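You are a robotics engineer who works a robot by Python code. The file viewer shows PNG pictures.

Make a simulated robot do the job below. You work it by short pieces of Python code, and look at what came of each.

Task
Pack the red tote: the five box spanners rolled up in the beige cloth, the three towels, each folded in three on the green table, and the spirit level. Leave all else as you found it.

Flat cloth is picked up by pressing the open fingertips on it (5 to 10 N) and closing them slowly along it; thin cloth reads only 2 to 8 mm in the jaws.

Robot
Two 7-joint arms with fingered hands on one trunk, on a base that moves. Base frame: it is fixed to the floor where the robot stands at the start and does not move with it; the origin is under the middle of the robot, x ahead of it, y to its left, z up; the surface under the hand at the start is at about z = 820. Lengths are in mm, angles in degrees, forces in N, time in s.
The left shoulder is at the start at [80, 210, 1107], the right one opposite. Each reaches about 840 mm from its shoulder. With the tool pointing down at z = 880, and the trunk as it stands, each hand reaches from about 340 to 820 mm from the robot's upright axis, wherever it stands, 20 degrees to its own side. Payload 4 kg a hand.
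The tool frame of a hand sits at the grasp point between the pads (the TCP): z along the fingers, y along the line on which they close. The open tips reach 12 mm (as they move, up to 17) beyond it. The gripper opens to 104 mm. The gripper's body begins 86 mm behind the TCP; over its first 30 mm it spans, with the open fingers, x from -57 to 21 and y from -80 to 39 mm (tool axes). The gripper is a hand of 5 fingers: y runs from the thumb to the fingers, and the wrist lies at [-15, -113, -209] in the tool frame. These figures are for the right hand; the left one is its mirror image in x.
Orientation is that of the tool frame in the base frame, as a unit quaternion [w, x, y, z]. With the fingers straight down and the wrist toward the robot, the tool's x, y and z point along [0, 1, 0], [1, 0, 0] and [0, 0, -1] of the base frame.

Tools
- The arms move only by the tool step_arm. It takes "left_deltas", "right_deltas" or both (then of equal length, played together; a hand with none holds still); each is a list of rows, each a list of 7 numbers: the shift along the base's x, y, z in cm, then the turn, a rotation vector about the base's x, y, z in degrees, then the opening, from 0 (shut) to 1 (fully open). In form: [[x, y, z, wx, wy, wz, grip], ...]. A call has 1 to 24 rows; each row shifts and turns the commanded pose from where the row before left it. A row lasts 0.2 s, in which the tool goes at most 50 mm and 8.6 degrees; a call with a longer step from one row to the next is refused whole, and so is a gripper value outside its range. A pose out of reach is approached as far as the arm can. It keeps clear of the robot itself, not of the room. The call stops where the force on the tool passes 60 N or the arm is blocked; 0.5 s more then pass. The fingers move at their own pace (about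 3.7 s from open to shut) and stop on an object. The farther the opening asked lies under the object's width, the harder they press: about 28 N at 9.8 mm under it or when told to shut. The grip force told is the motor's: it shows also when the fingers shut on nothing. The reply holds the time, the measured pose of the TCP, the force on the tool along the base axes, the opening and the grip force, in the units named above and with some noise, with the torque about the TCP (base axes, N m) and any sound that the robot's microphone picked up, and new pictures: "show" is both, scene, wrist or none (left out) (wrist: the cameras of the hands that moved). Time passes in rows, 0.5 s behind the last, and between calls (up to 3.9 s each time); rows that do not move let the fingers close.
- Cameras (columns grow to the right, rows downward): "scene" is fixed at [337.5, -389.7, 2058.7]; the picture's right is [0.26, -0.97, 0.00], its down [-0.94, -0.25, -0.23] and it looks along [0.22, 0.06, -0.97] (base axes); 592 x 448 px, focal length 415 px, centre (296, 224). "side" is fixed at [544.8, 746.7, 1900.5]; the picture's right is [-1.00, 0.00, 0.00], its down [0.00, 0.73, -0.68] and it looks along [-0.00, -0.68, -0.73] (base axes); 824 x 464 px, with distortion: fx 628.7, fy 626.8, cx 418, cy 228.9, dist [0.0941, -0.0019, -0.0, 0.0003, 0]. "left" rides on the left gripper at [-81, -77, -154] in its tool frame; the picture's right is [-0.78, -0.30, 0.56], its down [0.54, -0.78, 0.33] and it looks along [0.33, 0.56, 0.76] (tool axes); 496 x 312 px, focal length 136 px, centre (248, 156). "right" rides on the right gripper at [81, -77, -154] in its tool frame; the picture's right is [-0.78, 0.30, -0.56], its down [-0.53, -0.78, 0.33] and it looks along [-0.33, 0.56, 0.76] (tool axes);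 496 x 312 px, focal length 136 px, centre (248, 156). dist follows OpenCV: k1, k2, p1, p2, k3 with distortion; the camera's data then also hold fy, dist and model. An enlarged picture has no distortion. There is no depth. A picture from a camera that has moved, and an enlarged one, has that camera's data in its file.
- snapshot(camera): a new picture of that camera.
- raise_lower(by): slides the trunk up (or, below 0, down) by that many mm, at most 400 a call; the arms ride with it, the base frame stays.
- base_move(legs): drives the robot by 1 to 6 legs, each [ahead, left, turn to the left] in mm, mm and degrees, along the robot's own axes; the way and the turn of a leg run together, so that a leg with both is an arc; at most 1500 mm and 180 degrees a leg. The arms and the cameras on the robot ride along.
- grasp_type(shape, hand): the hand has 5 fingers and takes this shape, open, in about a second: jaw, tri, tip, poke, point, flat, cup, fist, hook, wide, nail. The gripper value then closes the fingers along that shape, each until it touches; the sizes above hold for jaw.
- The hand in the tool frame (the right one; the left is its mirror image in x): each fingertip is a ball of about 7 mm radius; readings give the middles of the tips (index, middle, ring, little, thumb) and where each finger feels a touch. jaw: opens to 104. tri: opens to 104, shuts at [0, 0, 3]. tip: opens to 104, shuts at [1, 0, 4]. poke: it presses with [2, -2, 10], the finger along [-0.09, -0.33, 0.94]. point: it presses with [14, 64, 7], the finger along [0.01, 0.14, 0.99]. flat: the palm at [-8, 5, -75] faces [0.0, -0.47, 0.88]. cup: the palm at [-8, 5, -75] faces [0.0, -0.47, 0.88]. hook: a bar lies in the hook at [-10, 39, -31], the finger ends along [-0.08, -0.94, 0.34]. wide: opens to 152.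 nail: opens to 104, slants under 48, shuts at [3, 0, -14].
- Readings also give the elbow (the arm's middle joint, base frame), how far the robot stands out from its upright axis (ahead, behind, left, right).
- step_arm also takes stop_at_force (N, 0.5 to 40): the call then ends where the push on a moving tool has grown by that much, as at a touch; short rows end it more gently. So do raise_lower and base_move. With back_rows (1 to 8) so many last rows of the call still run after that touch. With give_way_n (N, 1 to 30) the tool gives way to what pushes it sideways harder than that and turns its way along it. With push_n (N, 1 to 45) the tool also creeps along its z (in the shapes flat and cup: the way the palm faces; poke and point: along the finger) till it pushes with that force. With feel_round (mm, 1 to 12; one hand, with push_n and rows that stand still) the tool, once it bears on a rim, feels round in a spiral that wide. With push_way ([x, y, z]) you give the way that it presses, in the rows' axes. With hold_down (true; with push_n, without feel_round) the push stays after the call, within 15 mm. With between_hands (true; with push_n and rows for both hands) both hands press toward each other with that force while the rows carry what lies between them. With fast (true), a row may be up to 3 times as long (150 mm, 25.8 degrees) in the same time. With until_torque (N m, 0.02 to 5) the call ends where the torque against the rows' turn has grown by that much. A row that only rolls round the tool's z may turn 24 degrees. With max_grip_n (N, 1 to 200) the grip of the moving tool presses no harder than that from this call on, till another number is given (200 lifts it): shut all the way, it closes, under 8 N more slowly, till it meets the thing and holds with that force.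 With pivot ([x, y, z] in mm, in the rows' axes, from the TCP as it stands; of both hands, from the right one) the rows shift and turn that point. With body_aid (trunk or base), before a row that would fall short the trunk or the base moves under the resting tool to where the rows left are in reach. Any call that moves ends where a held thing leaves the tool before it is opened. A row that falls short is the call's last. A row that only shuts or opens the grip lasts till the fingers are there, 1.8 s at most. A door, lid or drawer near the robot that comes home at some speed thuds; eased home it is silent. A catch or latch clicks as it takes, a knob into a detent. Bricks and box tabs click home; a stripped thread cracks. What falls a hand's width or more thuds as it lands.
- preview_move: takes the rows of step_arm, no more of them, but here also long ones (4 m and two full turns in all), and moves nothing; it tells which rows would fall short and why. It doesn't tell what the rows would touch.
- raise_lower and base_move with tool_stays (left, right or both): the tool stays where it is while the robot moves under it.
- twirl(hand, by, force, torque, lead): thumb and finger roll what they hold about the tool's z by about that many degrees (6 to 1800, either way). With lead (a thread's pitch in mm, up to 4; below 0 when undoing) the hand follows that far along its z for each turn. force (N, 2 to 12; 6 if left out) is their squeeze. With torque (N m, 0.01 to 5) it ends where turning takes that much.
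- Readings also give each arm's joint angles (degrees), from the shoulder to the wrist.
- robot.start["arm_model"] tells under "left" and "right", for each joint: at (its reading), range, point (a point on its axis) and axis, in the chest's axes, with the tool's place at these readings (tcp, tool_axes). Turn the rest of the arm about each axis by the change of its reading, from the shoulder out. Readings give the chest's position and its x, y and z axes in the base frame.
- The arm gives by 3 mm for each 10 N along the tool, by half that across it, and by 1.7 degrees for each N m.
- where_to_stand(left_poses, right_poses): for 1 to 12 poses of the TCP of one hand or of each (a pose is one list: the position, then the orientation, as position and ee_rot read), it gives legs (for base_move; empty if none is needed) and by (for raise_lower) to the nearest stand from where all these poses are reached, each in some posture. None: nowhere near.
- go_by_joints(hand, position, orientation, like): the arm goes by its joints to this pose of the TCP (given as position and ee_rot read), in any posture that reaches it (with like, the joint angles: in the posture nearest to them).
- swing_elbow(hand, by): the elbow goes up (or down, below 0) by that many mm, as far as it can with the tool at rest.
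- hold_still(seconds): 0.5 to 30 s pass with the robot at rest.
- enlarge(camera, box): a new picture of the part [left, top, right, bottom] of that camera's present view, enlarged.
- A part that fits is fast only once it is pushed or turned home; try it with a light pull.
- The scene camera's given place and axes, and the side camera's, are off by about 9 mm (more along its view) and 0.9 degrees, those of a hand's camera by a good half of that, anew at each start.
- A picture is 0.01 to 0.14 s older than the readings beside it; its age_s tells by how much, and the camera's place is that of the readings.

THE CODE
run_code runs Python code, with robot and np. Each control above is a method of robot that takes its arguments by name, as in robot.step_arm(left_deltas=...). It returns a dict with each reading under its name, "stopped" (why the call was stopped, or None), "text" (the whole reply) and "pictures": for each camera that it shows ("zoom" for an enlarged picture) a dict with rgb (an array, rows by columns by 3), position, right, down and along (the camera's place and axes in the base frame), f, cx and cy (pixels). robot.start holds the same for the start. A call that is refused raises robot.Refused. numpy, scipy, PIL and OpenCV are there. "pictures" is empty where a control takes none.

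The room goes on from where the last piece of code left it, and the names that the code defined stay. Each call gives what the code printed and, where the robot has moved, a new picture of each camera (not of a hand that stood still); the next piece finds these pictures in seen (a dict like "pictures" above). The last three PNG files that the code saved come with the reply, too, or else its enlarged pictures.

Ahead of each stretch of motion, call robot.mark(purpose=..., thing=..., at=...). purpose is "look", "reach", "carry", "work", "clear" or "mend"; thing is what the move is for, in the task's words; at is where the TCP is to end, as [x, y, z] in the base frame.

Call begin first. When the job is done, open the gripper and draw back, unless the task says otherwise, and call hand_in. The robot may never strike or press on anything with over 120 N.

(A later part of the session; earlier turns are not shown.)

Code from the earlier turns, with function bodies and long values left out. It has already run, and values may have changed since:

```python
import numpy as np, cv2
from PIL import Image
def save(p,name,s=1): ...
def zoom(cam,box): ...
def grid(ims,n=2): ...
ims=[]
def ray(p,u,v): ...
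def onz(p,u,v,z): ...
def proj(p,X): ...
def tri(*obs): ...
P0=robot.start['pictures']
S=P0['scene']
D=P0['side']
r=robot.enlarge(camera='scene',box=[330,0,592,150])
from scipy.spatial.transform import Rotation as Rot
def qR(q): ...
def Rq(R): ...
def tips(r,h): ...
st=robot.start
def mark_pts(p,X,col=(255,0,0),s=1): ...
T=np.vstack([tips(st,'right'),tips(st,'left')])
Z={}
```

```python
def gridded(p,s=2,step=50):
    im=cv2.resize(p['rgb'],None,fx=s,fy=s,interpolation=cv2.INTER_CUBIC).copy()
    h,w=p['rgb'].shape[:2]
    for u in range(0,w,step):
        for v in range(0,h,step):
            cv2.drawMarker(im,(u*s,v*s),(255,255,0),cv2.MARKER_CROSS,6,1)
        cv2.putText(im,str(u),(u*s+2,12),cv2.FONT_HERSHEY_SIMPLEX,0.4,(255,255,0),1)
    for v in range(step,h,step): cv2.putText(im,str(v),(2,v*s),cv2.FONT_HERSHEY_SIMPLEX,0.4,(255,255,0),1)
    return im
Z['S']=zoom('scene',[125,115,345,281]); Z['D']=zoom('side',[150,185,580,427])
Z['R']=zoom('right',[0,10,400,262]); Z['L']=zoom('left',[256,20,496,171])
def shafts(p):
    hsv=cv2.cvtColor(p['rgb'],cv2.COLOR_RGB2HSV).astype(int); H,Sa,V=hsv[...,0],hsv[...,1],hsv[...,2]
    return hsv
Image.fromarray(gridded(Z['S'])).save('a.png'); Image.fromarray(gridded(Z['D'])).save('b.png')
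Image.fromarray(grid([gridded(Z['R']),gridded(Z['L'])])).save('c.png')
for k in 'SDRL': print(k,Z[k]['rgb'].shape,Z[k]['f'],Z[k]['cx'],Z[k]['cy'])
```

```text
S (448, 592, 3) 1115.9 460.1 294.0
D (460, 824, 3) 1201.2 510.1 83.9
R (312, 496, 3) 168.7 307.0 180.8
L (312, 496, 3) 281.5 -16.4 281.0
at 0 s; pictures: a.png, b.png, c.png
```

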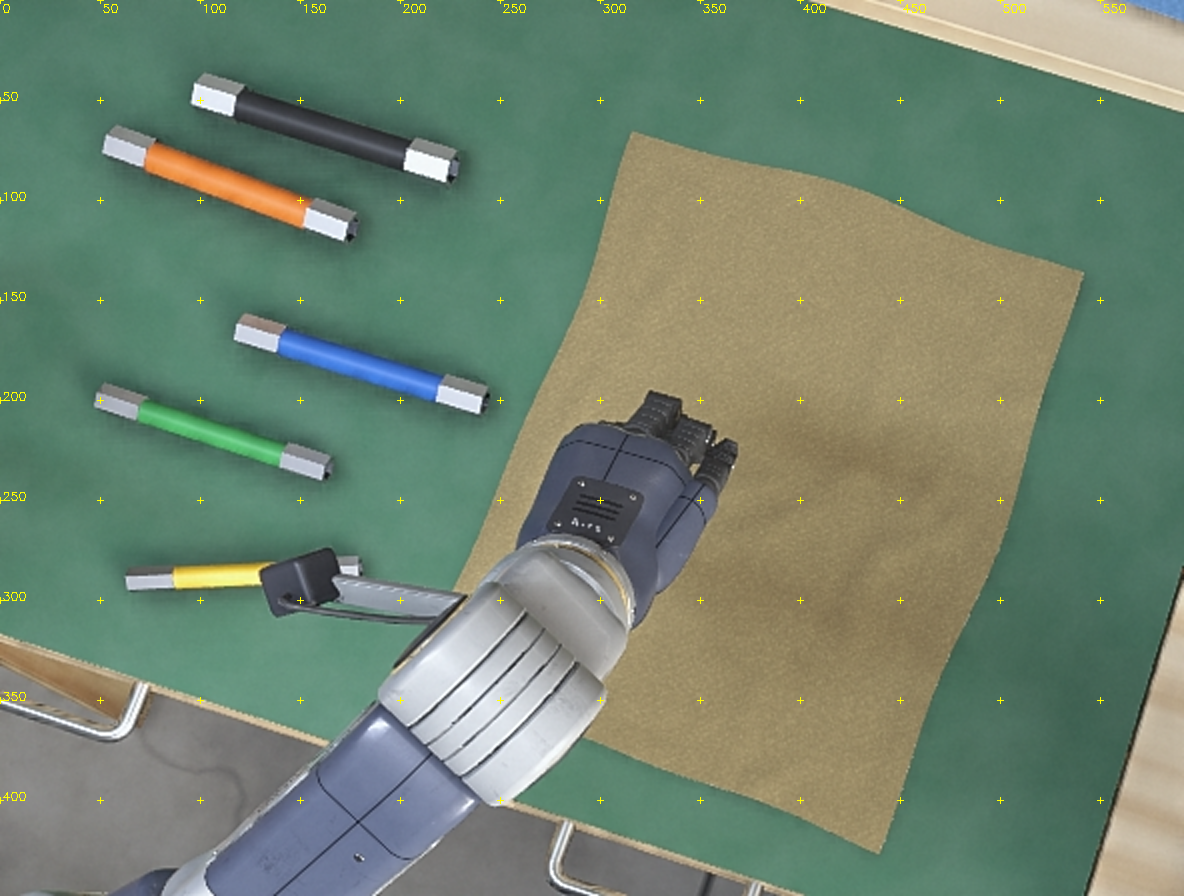

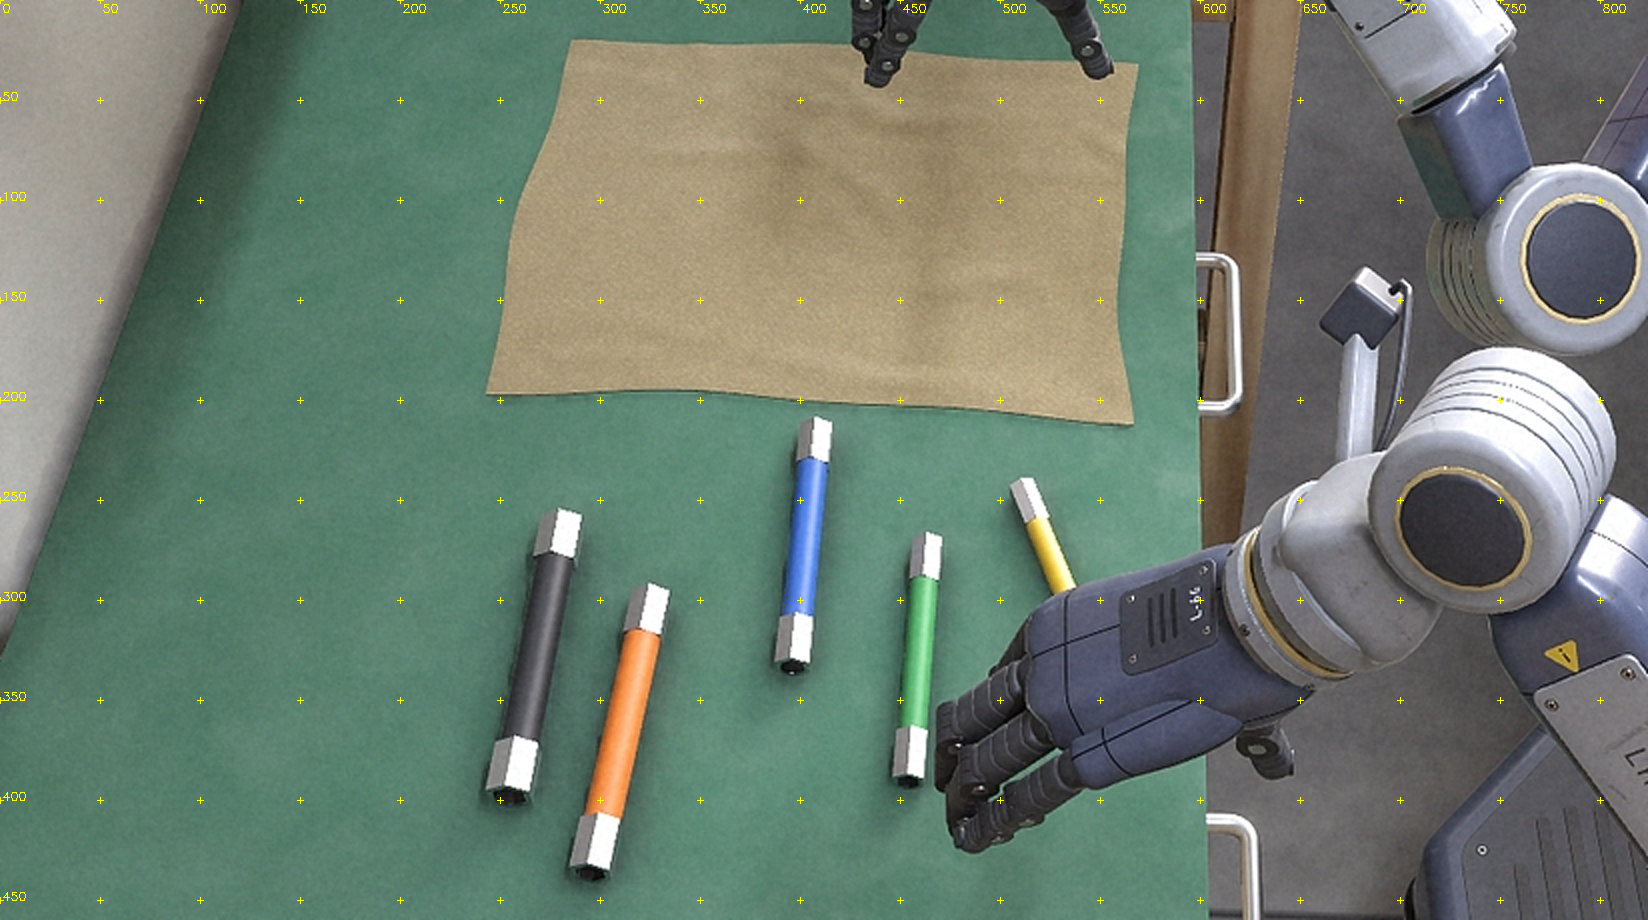

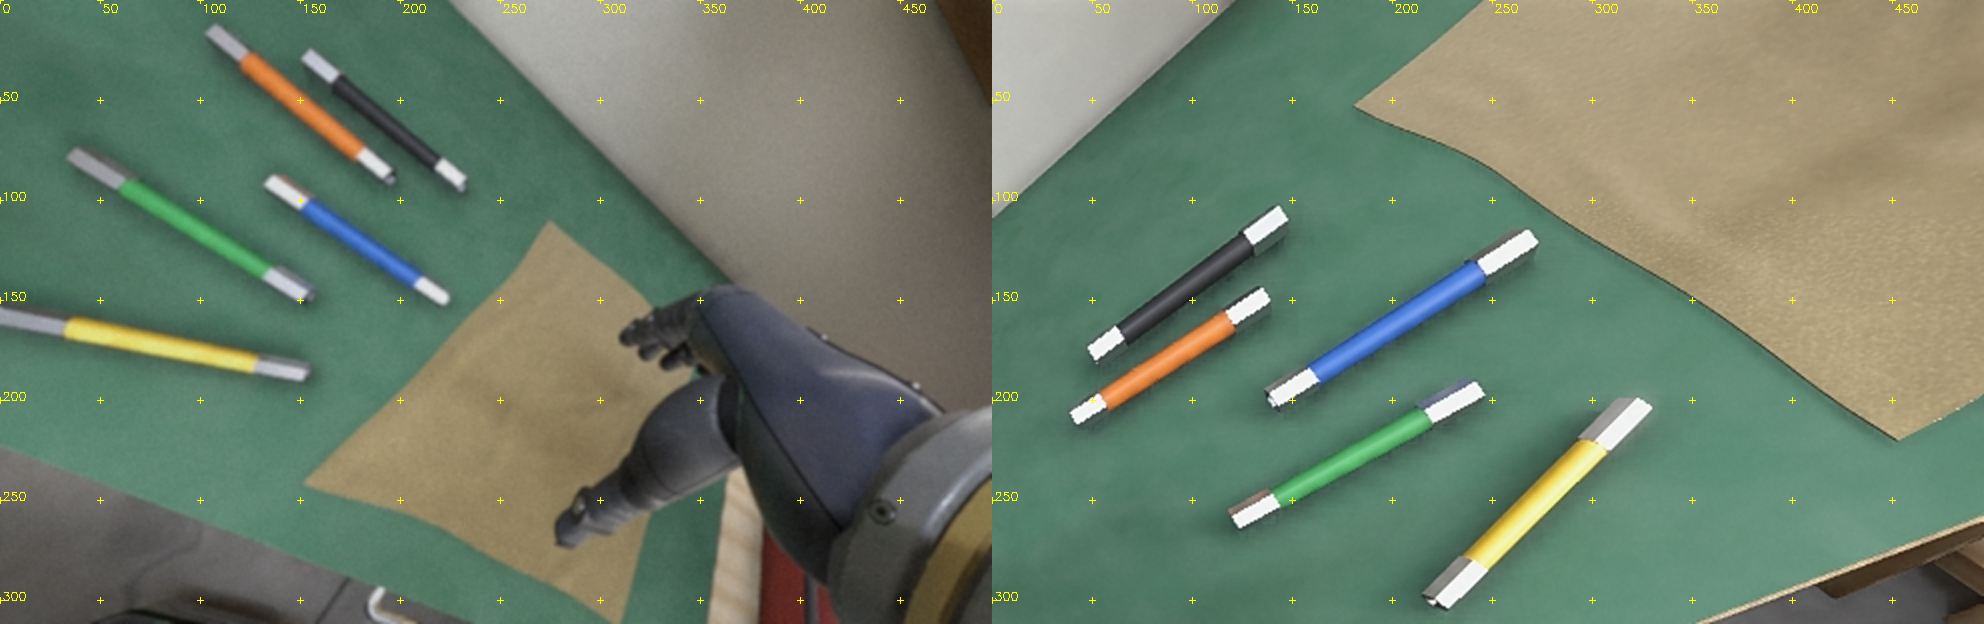

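```python
from scipy.optimize import least_squares
CAL={c:np.zeros(6) for c in ('scene','side','left','right')}
def cor(p,c,x=None):
    x=CAL[c] if x is None else x
    M=np.stack([p['right'],p['down'],p['along']],1)
    U,_,Vt=np.linalg.svd(M); M=U@Vt
    q=dict(p); q['position']=np.array(p['position'])+M@x[:3]
    M2=M@Rot.from_rotvec(np.radians(x[3:])).as_matrix()
    q['right'],q['down'],q['along']=M2.T
    return q
def lite(p): return {k:v for k,v in p.items() if k!='rgb'}
OBS=[] # (cam,pic,u,v,name or xyz,sigma px)
def add(c,p,d,s=2,off=(0,0),sig=1.0):
    for n,(u,v) in d.items(): OBS.append((c,lite(p),(u-off[0])/s,(v-off[1])/s,n,sig))
add('scene',Z['S'],dict(kL=(218,95),kR=(433,161),oL=(129,147),oR=(331,220),bL=(260,333),bR=(464,395),gL=(121,401),gR=(307,462),yL=(150,578),FL=(632,131),FR=(1084,272),NR=(880,854)))
add('side',Z['D'],dict(kL=(513,769),kR=(557,534),oL=(595,846),oR=(647,608),bL=(794,644),bR=(815,439),gL=(909,756),gR=(926,555),yR=(1029,499),FL=(486,394),FR=(571,40),NR=(1138,64),NL=(1133,424)))
add('right',Z['R'],dict(kL=(322,66),kR=(451,174),oL=(228,43),oR=(375,166),bL=(288,191),bR=(432,291),gL=(97,169),gR=(289,285),yR=(283,369),FL=(551,221),NL=(304,483)))
add('left',Z['L'],dict(kL=(1107,344),kR=(1265,229),oL=(1089,410),oR=(1248,307),bL=(1293,387),bR=(1503,255),gL=(1255,510),gR=(1453,402),yL=(1455,582),yR=(1616,425),FL=(1353,105),NL=(1899,440)),off=(992,0))
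add('scene',S,dict(s1=(303.5,108.5),s2=(294,109)),s=1,sig=1); add('side',D,dict(s1=(295.5,60),s2=(298,66)),s=1,sig=1)
KN={f't{i}':T[i] for i in range(10)}
add('side',Z['d1'],dict(t0=(217,390),t4=(562,375)),s=1,sig=5)
add('side',Z['d2'],dict(t8=(176,393),t9=(668,275)),s=1,sig=5)
add('scene',Z['s2'],dict(t5=(428,146),t9=(304,397)),s=1,sig=4)
add('right',Z['r'],dict(t0=(378,162),t1=(412,190),t2=(452,207),t4=(270,518)),sig=2.5)
add('left',Z['l'],dict(t5=(1537,167),t6=(1504,193),t7=(1464,211),t9=(1648,543)),off=(992,0),sig=2.5)
ZP=dict(FL=2,FR=2,NR=2,NL=2,kL=11,kR=11,oL=10,oR=10,bL=9,bR=9,gL=8,gR=8,yL=7.5,yR=7.5)
PT={}
def adjust(z0sig=4,z0=820):
    names=sorted({o[4] for o in OBS if o[4] not in KN})
    x0=[np.concatenate([CAL[c] for c in CAL]),[z0]]
    for n in names:
        ob=[(o[1],o[2],o[3]) for o in OBS if o[4]==n]
        x0.append(tri(*ob)[0] if len(ob)>1 else onz(*ob[0],825))
    x0=np.concatenate(x0); cs=list(CAL)
    def f(x):
        C={c:x[6*i:6*i+6] for i,c in enumerate(cs)}; P={n:x[25+3*i:28+3*i] for i,n in enumerate(names)}; P.update(KN)
        r=[]
        for c,p,u,v,n,sig in OBS: r+=list((proj(cor(p,c,C[c]),P[n])[0]-[u,v])/sig)
        for c in cs:
            k=1 if c in('scene','side') else .55
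            r+=list(C[c]/(k*np.array([5,5,9,.55,.55,.55])))
        r.append((x[24]-z0)/z0sig)
        for n in names:
            if n in ZP: r.append((P[n][2]-x[24]-ZP[n])/1.0)
        return np.array(r)
    s=least_squares(f,x0,loss='soft_l1',f_scale=2)
    for i,c in enumerate(cs): CAL[c]=s.x[6*i:6*i+6]; print(c,CAL[c].round(2))
    print('table z',s.x[24].round(1),'rms',np.sqrt(np.mean(s.fun**2)).round(2))
    for i,n in enumerate(names): PT[n]=s.x[25+3*i:28+3*i]
    for k,o in enumerate(OBS):
        e=s.fun[2*k:2*k+2]
        if np.abs(e).max()>2: print('big',o[0],o[4],e.round(1))
adjust()
for n in PT: print(n,PT[n].round(1))
for c in 'kobgy':
    a,b=PT[c+'L'],PT[c+'R']; d=a-b
    print(c,((a+b)/2).round(1),'len',np.linalg.norm(d).round(1),'yaw',np.degrees(np.arctan2(-d[0],d[1])).round(1))
```

```text
scene [-2.94  0.53  5.16  0.04  0.34 -0.77]
side [-3.34 -1.71  9.11 -0.08 -0.11  0.02]
left [-1.68 -0.52  5.49 -0.16  0.3   0.12]
right [ 1.82  2.85 -2.31  0.16  0.05 -0.14]
table z 825.4 rms 0.62
big right FL [-0.5 -2.1]
big side t8 [ 2.2 -0.1]
big left t9 [-0.2 -2.3]
FL [845.8 -78.4 826.7]
FR [ 832.6 -359.5  827.1]
NL [486.4 -55.1 826.9]
NR [ 472.5 -337.1  827. ]
bL [663.6  87.4 834.4]
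bR [659.6 -37.4 834.9]
gL [603.  151.1 833.6]
gR [597.6  35.9 834. ]
kL [796.2 159.3 836.6]
kR [791.3  24.4 836.7]
oL [751.5 199.4 835.4]
oR [739.8  69.5 836. ]
s1 [ 774.2 -288.8 1245.2]
s2 [ 767.4 -269.5 1245.1]
yL [510.6  98.7 833. ]
yR [ 5.438e+02 -2.000e-01  8.329e+02]
k [793.7  91.9 836.7] len 135.0 yaw -2.1
o [745.6 134.4 835.7] len 130.5 yaw -5.1
b [661.6  25.  834.6] len 124.9 yaw -1.8
g [600.3  93.5 833.8] len 115.3 yaw -2.7
y [527.2  49.2 832.9] len 104.3 yaw 18.6
at 0 s; pictures: none, as the robot has not moved
```

```python
def cz(cam,box): return cor(zoom(cam,box),cam)
Sc=cor(S,'scene'); Dc=cor(D,'side')
a=cz('scene',[100,230,390,448]); b=cz('side',[420,130,824,464])
Image.fromarray(gridded(a)).save('a.png'); Image.fromarray(gridded(b)).save('b.png')
Za,Zb=a,b
for n,(u,v) in dict(gl=(53,208),gr=(323,296),gfar=(368,143),gfl=(127,42),wl=(313,330),w2=(592,428)).items(): print(n,onz(Sc,u,v,825).round())
R0=qR([0,.70711,.70711,0])
def Rz(a): return Rot.from_euler('z',a,degrees=True).as_matrix()
def Ry(a): return Rot.from_euler('y',a,degrees=True).as_matrix()
def Rx(a): return Rot.from_euler('x',a,degrees=True).as_matrix()
def ori(yaw=0,pitch=0,roll=0):
    # pitch>0: fingers tilt forward (away from the wrist side); yaw about base z
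    return Rz(yaw)@Ry(-pitch)@Rx(roll)@R0
def pose(p,R): return [float(x) for x in p]+[float(x) for x in Rq(R)]
L=[pose([794,92,840],ori(-2)),pose([746,134,840],ori(-5)),pose([527,49,840],ori(18)),pose([610,-205,840],ori(-3)),pose([505,-95,835],ori(-3)),pose([680,-105,850],ori(-3))]
Rr=[pose([500,-305,835],ori(-3)),pose([680,-315,850],ori(-3)),pose([820,-215,840],ori(-3))]
print(robot.where_to_stand(left_poses=L,right_poses=Rr))
```

```text
gl [471. 411. 825.]
gr [ 436. -453.  825.]
gfar [ 942. -469.  825.]
gfl [1079.  403.  825.]
wl [ 335. -449.  825.]
w2 [  289. -1254.   825.]
{'stopped': None, 'text': 'legs: [[225.0, -75.0, 0.0]]\nby: 200.0', 'legs': [[225.0, -75.0, 0.0]], 'by': 200.0, 'pictures': {}}
at 0 s; pictures: scene, side, a.png, b.png
```

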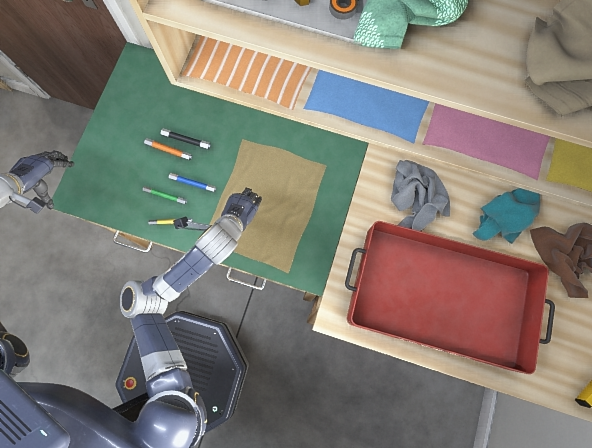

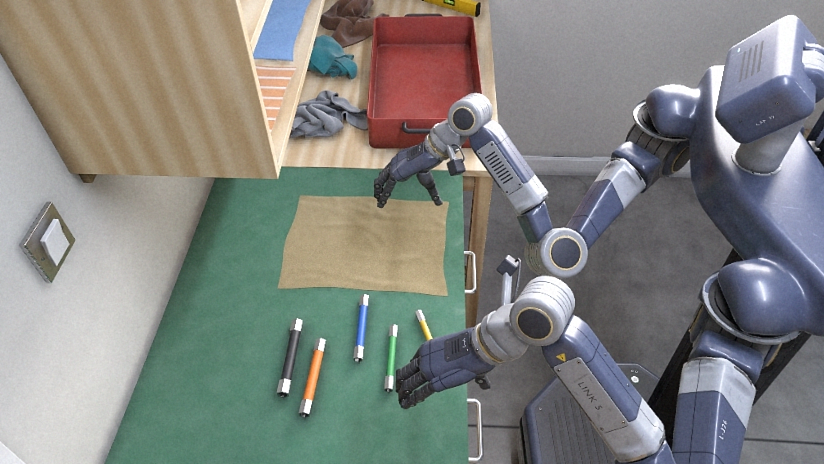

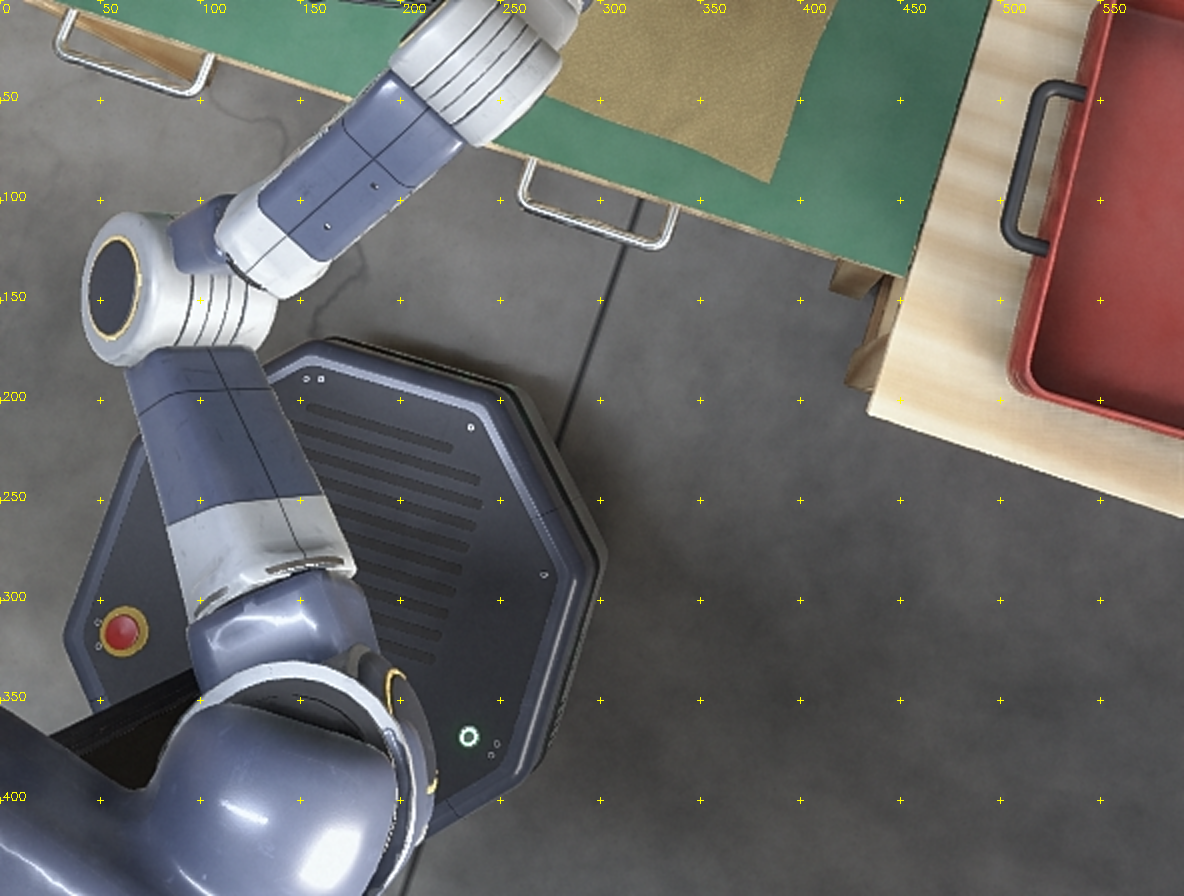

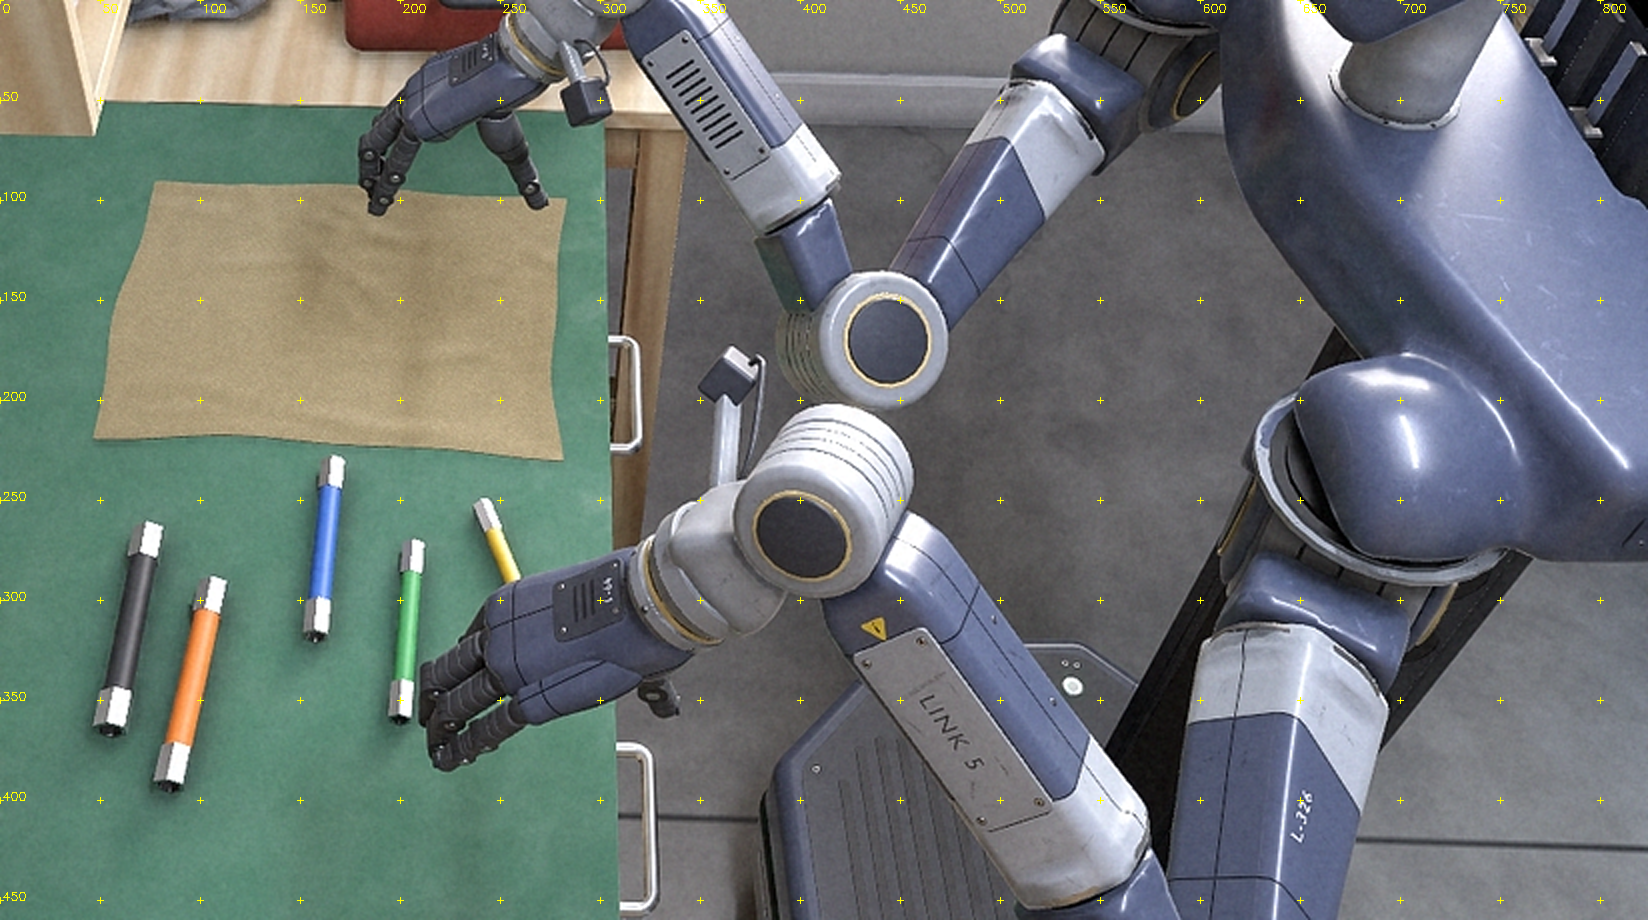

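```python
for uv in [(330,338),(515,385),(607,550),(540,770)]: print('base',onz(Za,uv[0]/2,uv[1]/2,100).round())
for uv in [(830,288),(862,297),(845,383),(868,388)]: print('leg',onz(Za,uv[0]/2,uv[1]/2,0).round())
AM=robot.start['arm_model']
def rod(a,t):
    K=np.array([[0,-a[2],a[1]],[a[2],0,-a[0]],[-a[1],a[0],0]]); return np.eye(3)+np.sin(t)*K+(1-np.cos(t))*K@K
ARM={}
for h in AM:
    m=AM[h]; ax=np.array(m['axis']); ax/=np.linalg.norm(ax,axis=1)[:,None]
    ARM[h]=dict(at=np.array(m['at']),rng=np.array(m['range']),pt=np.array(m['point']),ax=ax,tcp=np.array(m['tcp']),R=np.array(m['tool_axes']).T)
def fk(h,q,full=False):
    m=ARM[h]; R=np.eye(3); t=np.zeros(3); P=[];A=[]
    for i in range(7):
        p=R@m['pt'][i]+t; a=R@m['ax'][i]; P.append(p);A.append(a)
        Q=rod(a,np.radians(q[i]-m['at'][i])); R=Q@R; t=Q@(t-p)+p
    if full: return R@m['tcp']+t,R@m['R'],np.array(P),np.array(A)
    return R@m['tcp']+t,R@m['R']
def ik(h,p,R,q0,it=60,mid=0.0):
    q=np.array(q0,float); rg=ARM[h]['rng']
    for k in range(it):
        x,Rx_,P,A=fk(h,q,True)
        e=np.r_[(p-x)/300,Rot.from_matrix(R@Rx_.T).as_rotvec()]
        if np.abs(e).max()<1e-3 and mid==0: break
        J=np.r_[np.cross(A,x-P).T/300,A.T]
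        Ji=J.T@np.linalg.inv(J@J.T+1e-3*np.eye(6))
        dq=Ji@e
        if mid:
            s=(q-rg.mean(1))/(np.ptp(rg,axis=1)/2); dq+=(np.eye(7)-Ji@J)@(-mid*s**5)*(k<it-15)
        n=np.abs(dq).max(); dq*=min(1,0.3/max(n,1e-9))
        q=np.clip(q+np.degrees(dq),rg[:,0]+2,rg[:,1]-2)
    x,Rx_,P,A=fk(h,q,True)
    return q,np.linalg.norm(p-x),np.degrees(np.linalg.norm(Rot.from_matrix(R@Rx_.T).as_rotvec())),P
QOUT={'left':np.array(st['left_joint angles']),'right':-np.array(st['left_joint angles'])*np.array([1,-1,1,-1,1,-1,1])}
print(QOUT, fk('right',QOUT['right']))
def reach(h,p,R,base,cz_,q0=None):
    c=np.array([base[0]+4,base[1],cz_]); B=Rz(base[2] if len(base)>2 else 0)
    q,e,er,P=ik(h,B.T@(np.array(p,float)-c),B.T@R,QOUT[h] if q0 is None else q0,mid=0.5)
    rg=ARM[h]['rng']; mg=np.minimum(q-rg[:,0],rg[:,1]-q)
    return dict(q=q.round(),e=round(e,1),er=round(er,1),marg=round(mg.min()),j=int(mg.argmin())+1,elbow=(B@P[3]+c).round())
for base,cz_ in [((100,-150),1106),((130,-150),1200),((130,-170),1260),((160,-150),1200)]:
    print(base,cz_)
    for h,Ls in (('left',L),('right',Rr)):
        for ps in Ls: print('  ',h,ps[:3],reach(h,ps[:3],qR(ps[3:]),base,cz_))
```

```text
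base [251. 121. 100.]
base [257. -95. 100.]
base [ 117. -246.  100.]
base [-116. -243.  100.]
leg [ 462. -408.    0.]
leg [ 462. -448.    0.]
leg [ 360. -454.    0.]
leg [ 361. -482.    0.]
{'left': array([ 57.5,  88.8, -54. ,  99.7,  70.7, -96.3,  34.2]), 'right': array([-57.5,  88.8,  54. ,  99.7, -70.7, -96.3, -34.2])} (array([ 502.08886755, -117.70886763,  -52.31591983]), array([[ 6.72596457e-04,  9.99989478e-01,  5.46061923e-03],
       [ 1.00000070e+00, -6.85344034e-04,  3.35968154e-03],
       [ 3.35880582e-03,  5.46477920e-03, -9.99985367e-01]]))
(100, -150) 1106
   left [794.0, 92.0, 840.0] {'q': array([ 32.,  69., -65.,  58.,  48., -63.,  19.]), 'e': np.float64(0.0), 'er': np.float64(0.0), 'marg': 52, 'j': 6, 'elbow': array([407., 222., 994.])}
   left [746.0, 134.0, 840.0] {'q': array([ 45.,  67., -68.,  70.,  52., -65.,  14.]), 'e': np.float64(0.0), 'er': np.float64(0.0), 'marg': 50, 'j': 6, 'elbow': array([361., 265., 982.])}
   left [527.0, 49.0, 840.0] {'q': array([  56.,   81., -101.,  125.,   39.,  -86.,   91.]), 'e': np.float64(0.0), 'er': np.float64(0.0), 'marg': 22, 'j': 4, 'elbow': array([ 330.,  316., 1063.])}
   left [610.0, -205.0, 840.0] {'q': array([  7.,  77., -88.,  88.,  41., -84.,  80.]), 'e': np.float64(0.0), 'er': np.float64(0.0), 'marg': 31, 'j': 6, 'elbow': array([ 468.,  115., 1039.])}
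   left [505.0, -95.0, 835.0] {'q': array([  30.,   80., -101.,  122.,   39.,  -87.,   92.]), 'e': np.float64(0.0), 'er': np.float64(0.0), 'marg': 25, 'j': 4, 'elbow': array([ 427.,  224., 1058.])}
   left [680.0, -105.0, 850.0] {'q': array([ 22.,  74., -82.,  85.,  42., -77.,  60.]), 'e': np.float64(0.0), 'er': np.float64(0.0), 'marg': 38, 'j': 6, 'elbow': array([ 440.,  185., 1020.])}
   right [500.0, -305.0, 835.0] {'q': array([-81.,  74., 101., 130., -42., -68., -52.]), 'e': np.float64(0.0), 'er': np.float64(0.0), 'marg': 17, 'j': 4, 'elbow': array([ 208.,  -72., 1027.])}
   right [680.0, -315.0, 850.0] {'q': array([-51.,  68.,  78.,  92., -48., -71., -35.]), 'e': np.float64(0.0), 'er': np.float64(0.0), 'marg': 44, 'j': 6, 'elbow': array([ 342., -134.,  993.])}
   right [820.0, -215.0, 840.0] {'q': array([-32.,  72.,  58.,  42., -55., -59.,   1.]), 'e': np.float64(0.0), 'er': np.float64(0.0), 'marg': 40, 'j': 4, 'elbow': array([ 410., -195., 1004.])}
(130, -150) 1200
   left [794.0, 92.0, 840.0] {'q': array([ 35.,  56., -66.,  61.,  38., -56.,  19.]), 'e': np.float64(0.0), 'er': np.float64(0.0), 'marg': 59, 'j': 6, 'elbow': array([ 400.,  215., 1027.])}
   left [746.0, 134.0, 840.0] {'q': array([ 49.,  51., -67.,  72.,  40., -59.,  10.]), 'e': np.float64(0.0), 'er': np.float64(0.0), 'marg': 56, 'j': 6, 'elbow': array([ 349.,  242., 1006.])}
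   left [527.0, 49.0, 840.0] {'q': array([  69.,   55., -116.,  122.,   11.,  -84.,   81.]), 'e': np.float64(0.0), 'er': np.float64(0.0), 'marg': 25, 'j': 4, 'elbow': array([ 283.,  298., 1034.])}
   left [610.0, -205.0, 840.0] {'q': array([  7.,  52., -83.,  88.,  16., -84.,  74.]), 'e': np.float64(0.0), 'er': np.float64(0.0), 'marg': 31, 'j': 6, 'elbow': array([ 441.,  109., 1014.])}
   left [505.0, -95.0, 835.0] {'q': array([  49.,   34., -108.,  118.,   -0.,  -89.,   65.]), 'e': np.float64(0.0), 'er': np.float64(0.0), 'marg': 26, 'j': 6, 'elbow': array([312., 202., 957.])}
   left [680.0, -105.0, 850.0] {'q': array([ 24.,  52., -79.,  87.,  21., -75.,  56.]), 'e': np.float64(0.0), 'er': np.float64(0.0), 'marg': 40, 'j': 6, 'elbow': array([ 417.,  172., 1013.])}
   right [500.0, -305.0, 835.0] {'q': array([-84.,  73., 128., 126., -17., -53., -68.]), 'e': np.float64(0.0), 'er': np.float64(0.0), 'marg': 19, 'j': 3, 'elbow': array([ 228.,  -71., 1124.])}
   right [680.0, -315.0, 850.0] {'q': array([-55.,  45.,  76.,  93., -29., -68., -25.]), 'e': np.float64(0.0), 'er': np.float64(0.0), 'marg': 47, 'j': 6, 'elbow': array([ 313., -180.,  983.])}
   right [820.0, -215.0, 840.0] {'q': array([-37.,  60.,  61.,  47., -50., -51.,   0.]), 'e': np.float64(0.0), 'er': np.float64(0.0), 'marg': 45, 'j': 4, 'elbow': array([ 407., -195., 1044.])}
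(130, -170) 1260
   left [794.0, 92.0, 840.0] {'q': array([ 34.,  51., -63.,  52.,  37., -48.,  12.]), 'e': np.float64(0.0), 'er': np.float64(0.0), 'marg': 50, 'j': 4, 'elbow': array([ 390.,  183., 1066.])}
   left [746.0, 134.0, 840.0] {'q': array([ 48.,  45., -64.,  64.,  39., -51.,   1.]), 'e': np.float64(0.0), 'er': np.float64(0.0), 'marg': 59, 'j': 1, 'elbow': array([ 337.,  204., 1043.])}
   left [527.0, 49.0, 840.0] {'q': array([  75.,   53., -126.,  114.,    4.,  -72.,   84.]), 'e': np.float64(0.0), 'er': np.float64(0.0), 'marg': 21, 'j': 3, 'elbow': array([ 260.,  283., 1092.])}
   left [610.0, -205.0, 840.0] {'q': array([  9.,  34., -72.,  84.,   0., -76.,  62.]), 'e': np.float64(0.0), 'er': np.float64(0.0), 'marg': 39, 'j': 6, 'elbow': array([ 369.,   85., 1009.])}
   left [505.0, -95.0, 835.0] {'q': array([  56.,   39., -122.,  112.,   -2.,  -76.,   74.]), 'e': np.float64(0.0), 'er': np.float64(0.0), 'marg': 25, 'j': 3, 'elbow': array([ 307.,  214., 1036.])}
   left [680.0, -105.0, 850.0] {'q': array([ 26.,  38., -73.,  82.,  11., -67.,  47.]), 'e': np.float64(0.0), 'er': np.float64(0.0), 'marg': 48, 'j': 6, 'elbow': array([ 366.,  136., 1022.])}
   right [500.0, -305.0, 835.0] {'q': array([-86.,  69., 136., 116.,  -8., -43., -70.]), 'e': np.float64(0.0), 'er': np.float64(0.0), 'marg': 11, 'j': 3, 'elbow': array([ 217.,  -96., 1164.])}
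   right [680.0, -315.0, 850.0] {'q': array([-56.,  32.,  69.,  86., -23., -61., -12.]), 'e': np.float64(0.0), 'er': np.float64(0.0), 'marg': 51, 'j': 1, 'elbow': array([ 282., -243., 1003.])}
   right [820.0, -215.0, 840.0] {'q': array([-34.,  58.,  58.,  35., -53., -43.,  10.]), 'e': np.float64(0.0), 'er': np.float64(0.0), 'marg': 33, 'j': 4, 'elbow': array([ 408., -230., 1091.])}
(160, -150) 1200
   left [794.0, 92.0, 840.0] {'q': array([ 41.,  53., -68.,  70.,  35., -59.,  21.]), 'e': np.float64(0.0), 'er': np.float64(0.0), 'marg': 56, 'j': 6, 'elbow': array([ 406.,  227., 1014.])}
   left [746.0, 134.0, 840.0] {'q': array([ 54.,  47., -69.,  80.,  37., -62.,  10.]), 'e': np.float64(0.0), 'er': np.float64(0.0), 'marg': 53, 'j': 1, 'elbow': array([352., 243., 991.])}
   left [527.0, 49.0, 840.0] {'q': array([  70.,   59., -124.,  127.,    9.,  -84.,   89.]), 'e': np.float64(0.0), 'er': np.float64(0.0), 'marg': 20, 'j': 4, 'elbow': array([ 315.,  312., 1056.])}
   left [610.0, -205.0, 840.0] {'q': array([  8.,  51., -86.,  93.,  15., -87.,  77.]), 'e': np.float64(0.0), 'er': np.float64(0.0), 'marg': 28, 'j': 6, 'elbow': array([ 467.,  113., 1010.])}
   left [505.0, -95.0, 835.0] {'q': array([  48.,   39., -116.,  122.,   -1.,  -91.,   74.]), 'e': np.float64(0.0), 'er': np.float64(0.0), 'marg': 24, 'j': 6, 'elbow': array([360., 216., 974.])}
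   left [680.0, -105.0, 850.0] {'q': array([ 27.,  50., -83.,  93.,  19., -78.,  59.]), 'e': np.float64(0.0), 'er': np.float64(0.0), 'marg': 37, 'j': 6, 'elbow': array([ 435.,  181., 1006.])}
   right [500.0, -305.0, 835.0] {'q': array([-86.,  77., 135., 130., -10., -52., -76.]), 'e': np.float64(0.0), 'er': np.float64(0.0), 'marg': 12, 'j': 3, 'elbow': array([ 250.,  -66., 1145.])}
   right [680.0, -315.0, 850.0] {'q': array([-62.,  41.,  80., 100., -27., -70., -25.]), 'e': np.float64(0.0), 'er': np.float64(0.0), 'marg': 45, 'j': 6, 'elbow': array([ 316., -182.,  971.])}
   right [820.0, -215.0, 840.0] {'q': array([-43.,  57.,  63.,  57., -46., -54.,  -3.]), 'e': np.float64(0.0), 'er': np.float64(0.0), 'marg': 55, 'j': 4, 'elbow': array([ 409., -180., 1029.])}
at 0 s; pictures: none, as the robot has not moved
```

```python
QOUT['right']=QOUT['left'].copy(); print(fk('right',QOUT['right']))
for base,cz_ in [((120,-160),1206)]:
    for h,Ls in (('left',L),('right',Rr+[pose([530,-440,1000],ori(10))])):
        for ps in Ls: print('  ',h,ps[:3],reach(h,ps[:3],qR(ps[3:]),base,cz_))
from scipy.spatial.transform import Slerp
ST={'r':robot.start}
def upd(r):
    if 'left_position' in r: ST['r']=r
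    return r
def cur(h):
    r=ST['r']; return np.array(r[h+'_position'],float),qR(r[h+'_ee_rot'])
GR={'left':1.0,'right':1.0}
def brief(r,hs=('left','right')):
    print('t',r.get('time'),'stopped:',r['stopped'])
    for h in hs:
        R=qR(r[h+'_ee_rot']); e=Rot.from_matrix(R@R0.T).as_euler('ZYX',degrees=True)
        print(' ',h,r[h+'_position'],'ypr',[round(e[0],1),round(-e[1],1),round(e[2],1)],'F',r[h+'_ft_force'],'open',r[h+'_opening'],'gf',r[h+'_gripper_force'],'elbow',r[h+'_elbow'],'q',np.round(r[h+'_joint angles']).tolist())
    known=('time','left_','right_','trunk','robot x','stands','chest')
    for l in r['text'].split('\n'):
        if not l.startswith(known) or 'touch' in l or 'mean' in l: print('   >',l)
def dense(p0,Rr0,g0,wps,blend=40):
    # wps: list of (pos,R or None,grip or None); returns dense samples with rounded corners
    P=[np.array(p0,float)];Rs=[Rr0];G=[g0]
    for w in wps:
        P.append(np.array(w[0],float)); Rs.append(Rs[-1] if len(w)<2 or w[1] is None else w[1]); G.append(G[-1] if len(w)<3 or w[2] is None else w[2])
    P=np.array(P); n=len(P)-1; Ls=np.linalg.norm(np.diff(P,axis=0),axis=1)
    s=np.linspace(0,n,n*60+1); X=np.stack([np.interp(s,np.arange(n+1),P[:,k]) for k in range(3)],1)
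    for i in range(1,n):
        if Ls[i-1]<1e-6 or Ls[i]<1e-6: continue
        b=min(blend,Ls[i-1]/2,Ls[i]/2); a0=i-b/Ls[i-1]; a1=i+b/Ls[i]
        if b<=0: continue
        A=P[i]+(P[i-1]-P[i])*b/Ls[i-1]; B=P[i]+(P[i+1]-P[i])*b/Ls[i]
        m=(s>=a0)&(s<=a1); t=np.interp(s[m],[a0,i,a1],[0,.5,1])[:,None]
        X[m]=(1-t)**2*A+2*t*(1-t)*P[i]+t*t*B
    RR=Slerp(np.arange(n+1),Rot.from_matrix(np.array(Rs)))(s)
    return X,RR,np.interp(s,np.arange(n+1),G)
def plan(hw,v=40,w=7.5,blend=40,ease=True,n=None,hold=0,start=None):
    Dn={h:dense(*(cur(h) if start is None else start[h]),GR[h],wps,blend) for h,wps in hw.items()}
    c=None
    for h,(X,RR,G) in Dn.items():
        ci=np.maximum(np.linalg.norm(np.diff(X,axis=0),axis=1)/v,np.degrees((RR[1:]*RR[:-1].inv()).magnitude())/w)
        c=ci if c is None else np.maximum(c,ci)
    C=np.r_[0,np.cumsum(c+1e-6)]
    if n is None: n=max(1,int(np.ceil(C[-1]+(1.2 if ease and C[-1]>1.5 else 0))))
    wt=np.ones(n)
    if ease and n>=4: wt[0]=.6; wt[-1]=.35; wt[-2]=.8
    tk=np.r_[0,np.cumsum(wt)]/wt.sum()*C[-1]; idx=np.interp(tk,C,np.arange(len(C)))
    out={}
    for h,(X,RR,G) in Dn.items():
        ar=np.arange(len(X)); Xk=np.stack([np.interp(idx,ar,X[:,k]) for k in range(3)],1); Rk=Slerp(ar,RR)(np.clip(idx,0,ar[-1])); Gk=np.interp(idx,ar,G)
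        rows=[list(np.r_[(Xk[i+1]-Xk[i])/10,np.degrees((Rk[i+1]*Rk[i].inv()).as_rotvec()),np.clip(Gk[i+1],0,1)].round(4)) for i in range(n)]
        rows+= [[0,0,0,0,0,0,rows[-1][6]]]*hold
        out[h+'_deltas']=[[float(x) for x in r] for r in rows]
    return out
def run(rows,quiet=False,**kw):
    n=len(next(iter(rows.values()))); k=int(np.ceil(n/24)); m=int(np.ceil(n/k))
    for i in range(0,n,m):
        part={a:b[i:i+m] for a,b in rows.items()}
        r=upd(robot.step_arm(**part,**kw))
        for a,b in part.items(): GR[a[:-7]]=b[-1][6]
        if r['stopped']: break
    if not quiet or r['stopped']: brief(r,[a[:-7] for a in rows])
    return r
def go(v=40,w=7.5,blend=40,ease=True,n=None,hold=0,quiet=False,left=None,right=None,**kw):
    hw={h:x for h,x in (('left',left),('right',right)) if x is not None}
    return run(plan(hw,v,w,blend,ease,n,hold),quiet,**kw)
def prev(left=None,right=None,**kw):
    hw={h:x for h,x in (('left',left),('right',right)) if x is not None}
    rows=plan(hw,**kw); n=len(next(iter(rows.values())))
    if n>24: rows=plan(hw,**{**kw,'n':24,'hold':0})
    print(n,'rows:',robot.preview_move(**rows)['text'])
def mk(purpose,thing,at): robot.mark(purpose=purpose,thing=thing,at=[float(round(x,1)) for x in at])
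```

```text
(array([ 502.03031732, -274.8183327 ,  -52.47453519]), array([[-6.31351300e-04,  9.99988607e-01,  5.62117358e-03],
       [ 1.00000557e+00,  6.44035997e-04, -1.25284484e-03],
       [-1.26101420e-03,  5.62680266e-03, -9.99989336e-01]]))
   left [794.0, 92.0, 840.0] {'q': array([ 34.,  57., -64.,  57.,  40., -54.,  16.]), 'e': np.float64(0.0), 'er': np.float64(0.0), 'marg': 55, 'j': 4, 'elbow': array([ 395.,  202., 1036.])}
   left [746.0, 134.0, 840.0] {'q': array([ 47.,  52., -66.,  68.,  42., -57.,   7.]), 'e': np.float64(0.0), 'er': np.float64(0.0), 'marg': 58, 'j': 6, 'elbow': array([ 344.,  230., 1014.])}
   left [527.0, 49.0, 840.0] {'q': array([  71.,   54., -115.,  120.,   11.,  -81.,   78.]), 'e': np.float64(0.0), 'er': np.float64(0.0), 'marg': 27, 'j': 4, 'elbow': array([ 265.,  289., 1037.])}
   left [610.0, -205.0, 840.0] {'q': array([  9.,  50., -81.,  87.,  14., -82.,  70.]), 'e': np.float64(0.0), 'er': np.float64(0.0), 'marg': 33, 'j': 6, 'elbow': array([ 422.,  104., 1010.])}
   left [505.0, -95.0, 835.0] {'q': array([  52.,   34., -108.,  117.,    0.,  -86.,   62.]), 'e': np.float64(0.0), 'er': np.float64(0.0), 'marg': 29, 'j': 6, 'elbow': array([293., 198., 962.])}
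   left [680.0, -105.0, 850.0] {'q': array([ 25.,  51., -78.,  85.,  21., -73.,  53.]), 'e': np.float64(0.0), 'er': np.float64(0.0), 'marg': 42, 'j': 6, 'elbow': array([ 402.,  163., 1014.])}
   right [500.0, -305.0, 835.0] {'q': array([  65.,   52., -120.,  123.,    7.,  -79.,   75.]), 'e': np.float64(0.0), 'er': np.float64(0.0), 'marg': 24, 'j': 4, 'elbow': array([ 288., -598., 1029.])}
   right [680.0, -315.0, 850.0] {'q': array([ 41.,  47., -78.,  90.,  21., -72.,  46.]), 'e': np.float64(0.0), 'er': np.float64(0.0), 'marg': 43, 'j': 6, 'elbow': array([ 354., -529., 1000.])}
   right [820.0, -215.0, 840.0] {'q': array([  3.,  63., -64.,  41.,  28., -56.,  45.]), 'e': np.float64(0.0), 'er': np.float64(0.0), 'marg': 39, 'j': 4, 'elbow': array([ 464., -402., 1063.])}
   right [530.0, -440.0, 1000.0] {'q': array([ 85.,  71., -79., 125.,  64., -76.,  25.]), 'e': np.float64(0.0), 'er': np.float64(0.0), 'marg': 22, 'j': 1, 'elbow': array([ 204., -654., 1104.])}
at 0 s; pictures: none, as the robot has not moved
```

```python
mk('reach','box spanners',[608,114,1150])
r=upd(robot.raise_lower(by=100)); brief(r)
q=reach('right',[440,-270,1000],ori(10),(0,0),1206); print(q)
mk('reach','beige cloth',[540,-430,1000])
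r=upd(robot.go_by_joints(hand='right',position=[440,-270,1000],orientation=[float(x) for x in Rq(ori(10))],like=[float(x) for x in q['q']])); brief(r)
mk('reach','box spanners',[608,114,1150])
r=upd(robot.base_move(legs=[[100,-162,0]])); brief(r); print(r['robot x, y, heading'],r['chest position'])
```

```text
t 1.8 stopped: None
  left [508.8, 274.5, 1149.7] ypr [np.float64(-0.0), np.float64(-0.1), np.float64(-0.1)] F [0.1, -0.7, 0.4] open 103.7 gf 0.1 elbow [227.0, 471.0, 1188.0] q [58.0, 88.0, -54.0, 100.0, 70.0, -96.0, 34.0]
  right [565.1, -175.7, 1083.5] ypr [np.float64(-0.2), np.float64(-0.3), np.float64(-0.0)] F [-0.1, -1.3, 0.1] open 103.7 gf 0.1 elbow [290.0, -20.0, 1107.0] q [-39.0, 73.0, 52.0, 94.0, -47.0, -98.0, -33.0]
{'q': array([ 79.,  74., -80., 120.,  63., -74.,  28.]), 'e': np.float64(0.0), 'er': np.float64(0.0), 'marg': 27, 'j': 4, 'elbow': array([ 118., -497., 1119.])}
t 7.0 stopped: None
  left [508.4, 273.0, 1150.8] ypr [np.float64(0.0), np.float64(-0.2), np.float64(0.0)] F [-1.2, -0.6, 2.3] open 103.7 gf 0.1 elbow [228.0, 471.0, 1187.0] q [57.0, 89.0, -54.0, 99.0, 71.0, -96.0, 34.0]
  right [439.7, -269.8, 999.8] ypr [np.float64(9.9), np.float64(0.2), np.float64(-0.0)] F [0.6, -1.7, -2.3] open 103.7 gf 0.1 elbow [116.0, -492.0, 1107.0] q [79.0, 72.0, -78.0, 120.0, 62.0, -76.0, 27.0]
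t 9.1 stopped: None
  left [608.8, 109.8, 1150.8] ypr [np.float64(-0.2), np.float64(-0.2), np.float64(-0.0)] F [-0.2, -2.4, 2.3] open 103.7 gf 0.0 elbow [329.0, 308.0, 1187.0] q [57.0, 89.0, -54.0, 99.0, 71.0, -96.0, 34.0]
  right [540.1, -433.1, 1000.0] ypr [np.float64(9.9), np.float64(-0.0), np.float64(0.0)] F [0.0, 0.5, -1.3] open 103.7 gf 0.1 elbow [217.0, -654.0, 1107.0] q [79.0, 72.0, -78.0, 120.0, 63.0, -76.0, 27.0]
[100.9, -162.3, -0.2] [103.0, -163.1, 1205.7]
at 9 s; pictures: scene, right, left, side
```

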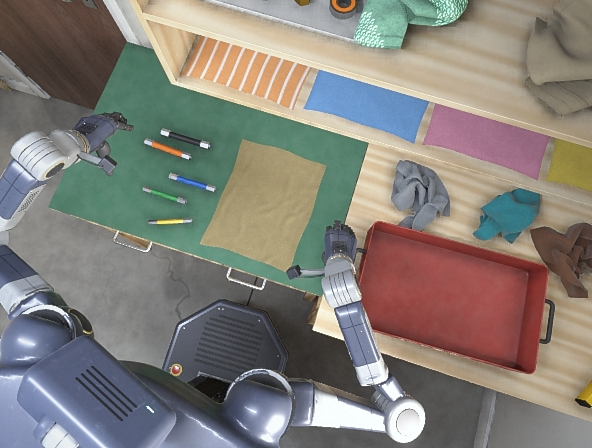

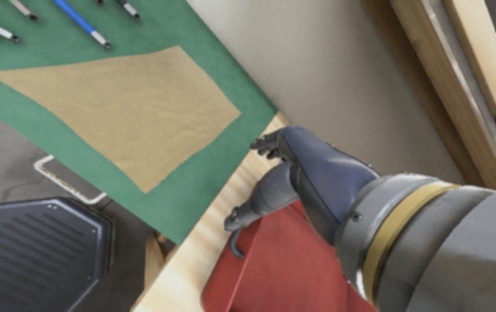

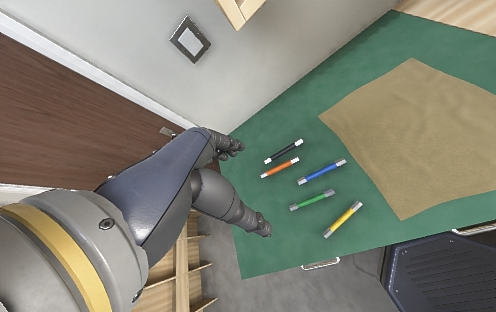

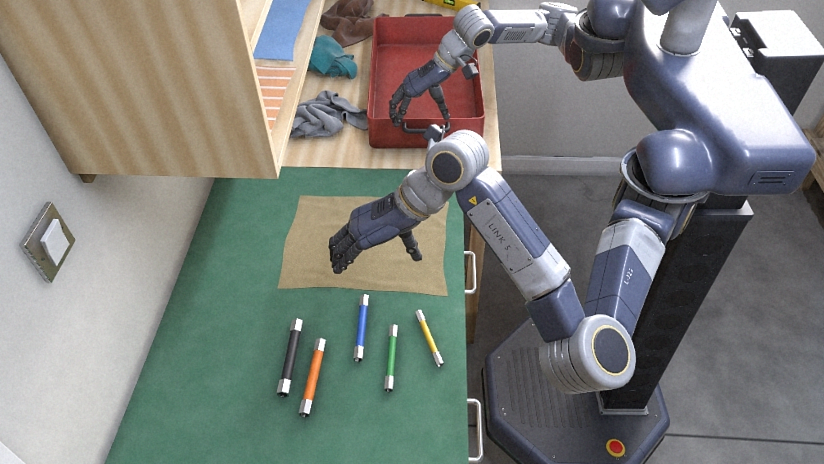

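```python
def brief(r,hs=('left','right')):
    print('t',r.get('time'),'stopped:',r['stopped'])
    for h in hs:
        R=qR(r[h+'_ee_rot']); e=Rot.from_matrix(R@R0.T).as_euler('ZYX',degrees=True)
        print(' ',h,r[h+'_position'],'ypr',np.round([e[0],-e[1],e[2]],1).tolist(),'F',r[h+'_ft_force'],'open',r[h+'_opening'],'gf',r[h+'_gripper_force'],'elbow',r[h+'_elbow'],'q',np.round(r[h+'_joint angles']).astype(int).tolist())
    known=('time','left_','right_','trunk','robot x','stands','chest')
    for l in r['text'].split('\n'):
        if not l.startswith(known) or 'touch' in l or 'mean' in l: print('   >',l)
SP={}
for c in 'kobgy':
    a,b=PT[c+'L'],PT[c+'R']; d=a-b; SP[c]=((a+b)/2,np.degrees(np.arctan2(-d[0],d[1])))
p,yw=SP['k']
mk('reach','black box spanner',[p[0],p[1],840])
r=go(left=[([p[0]-15,p[1]-2,940],ori(yw),0.38),([p[0],p[1]-2,880],ori(yw),0.38)],hold=1)
print(r['left_fingertips'])
a=cz('left',[170,90,400,235]); b=cz('side',[230,270,400,420]); c_=cz('scene',[130,100,250,190])
X=np.vstack([[PT[n] for n in ('kL','kR','oL','oR','bL','bR')],tips(r,'left')])
Image.fromarray(mark_pts(a,X,s=2)).save('a.png'); Image.fromarray(grid([mark_pts(b,X),mark_pts(c_,X)])).save('b.png')
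```

```text
t 12.5 stopped: None
  left [792.5, 89.7, 880.3] ypr [-1.9, -0.0, 0.0] F [0.7, -0.1, 2.5] open 39.5 gf 0.1 elbow [396.0, 216.0, 1083.0] q [34, 67, -73, 55, 50, -54, 19]
   > left joints allow a turn about the tool's z of: [50.0, -80.0]
[[-5.8, 26.4, 3.2], [10.2, 26.3, 4.3], [27.1, 28.5, 0.7], [43.3, 28.6, -11.8], [0.5, -27.5, 2.9]]
at 12 s; pictures: scene, left, side, a.png, b.png
```

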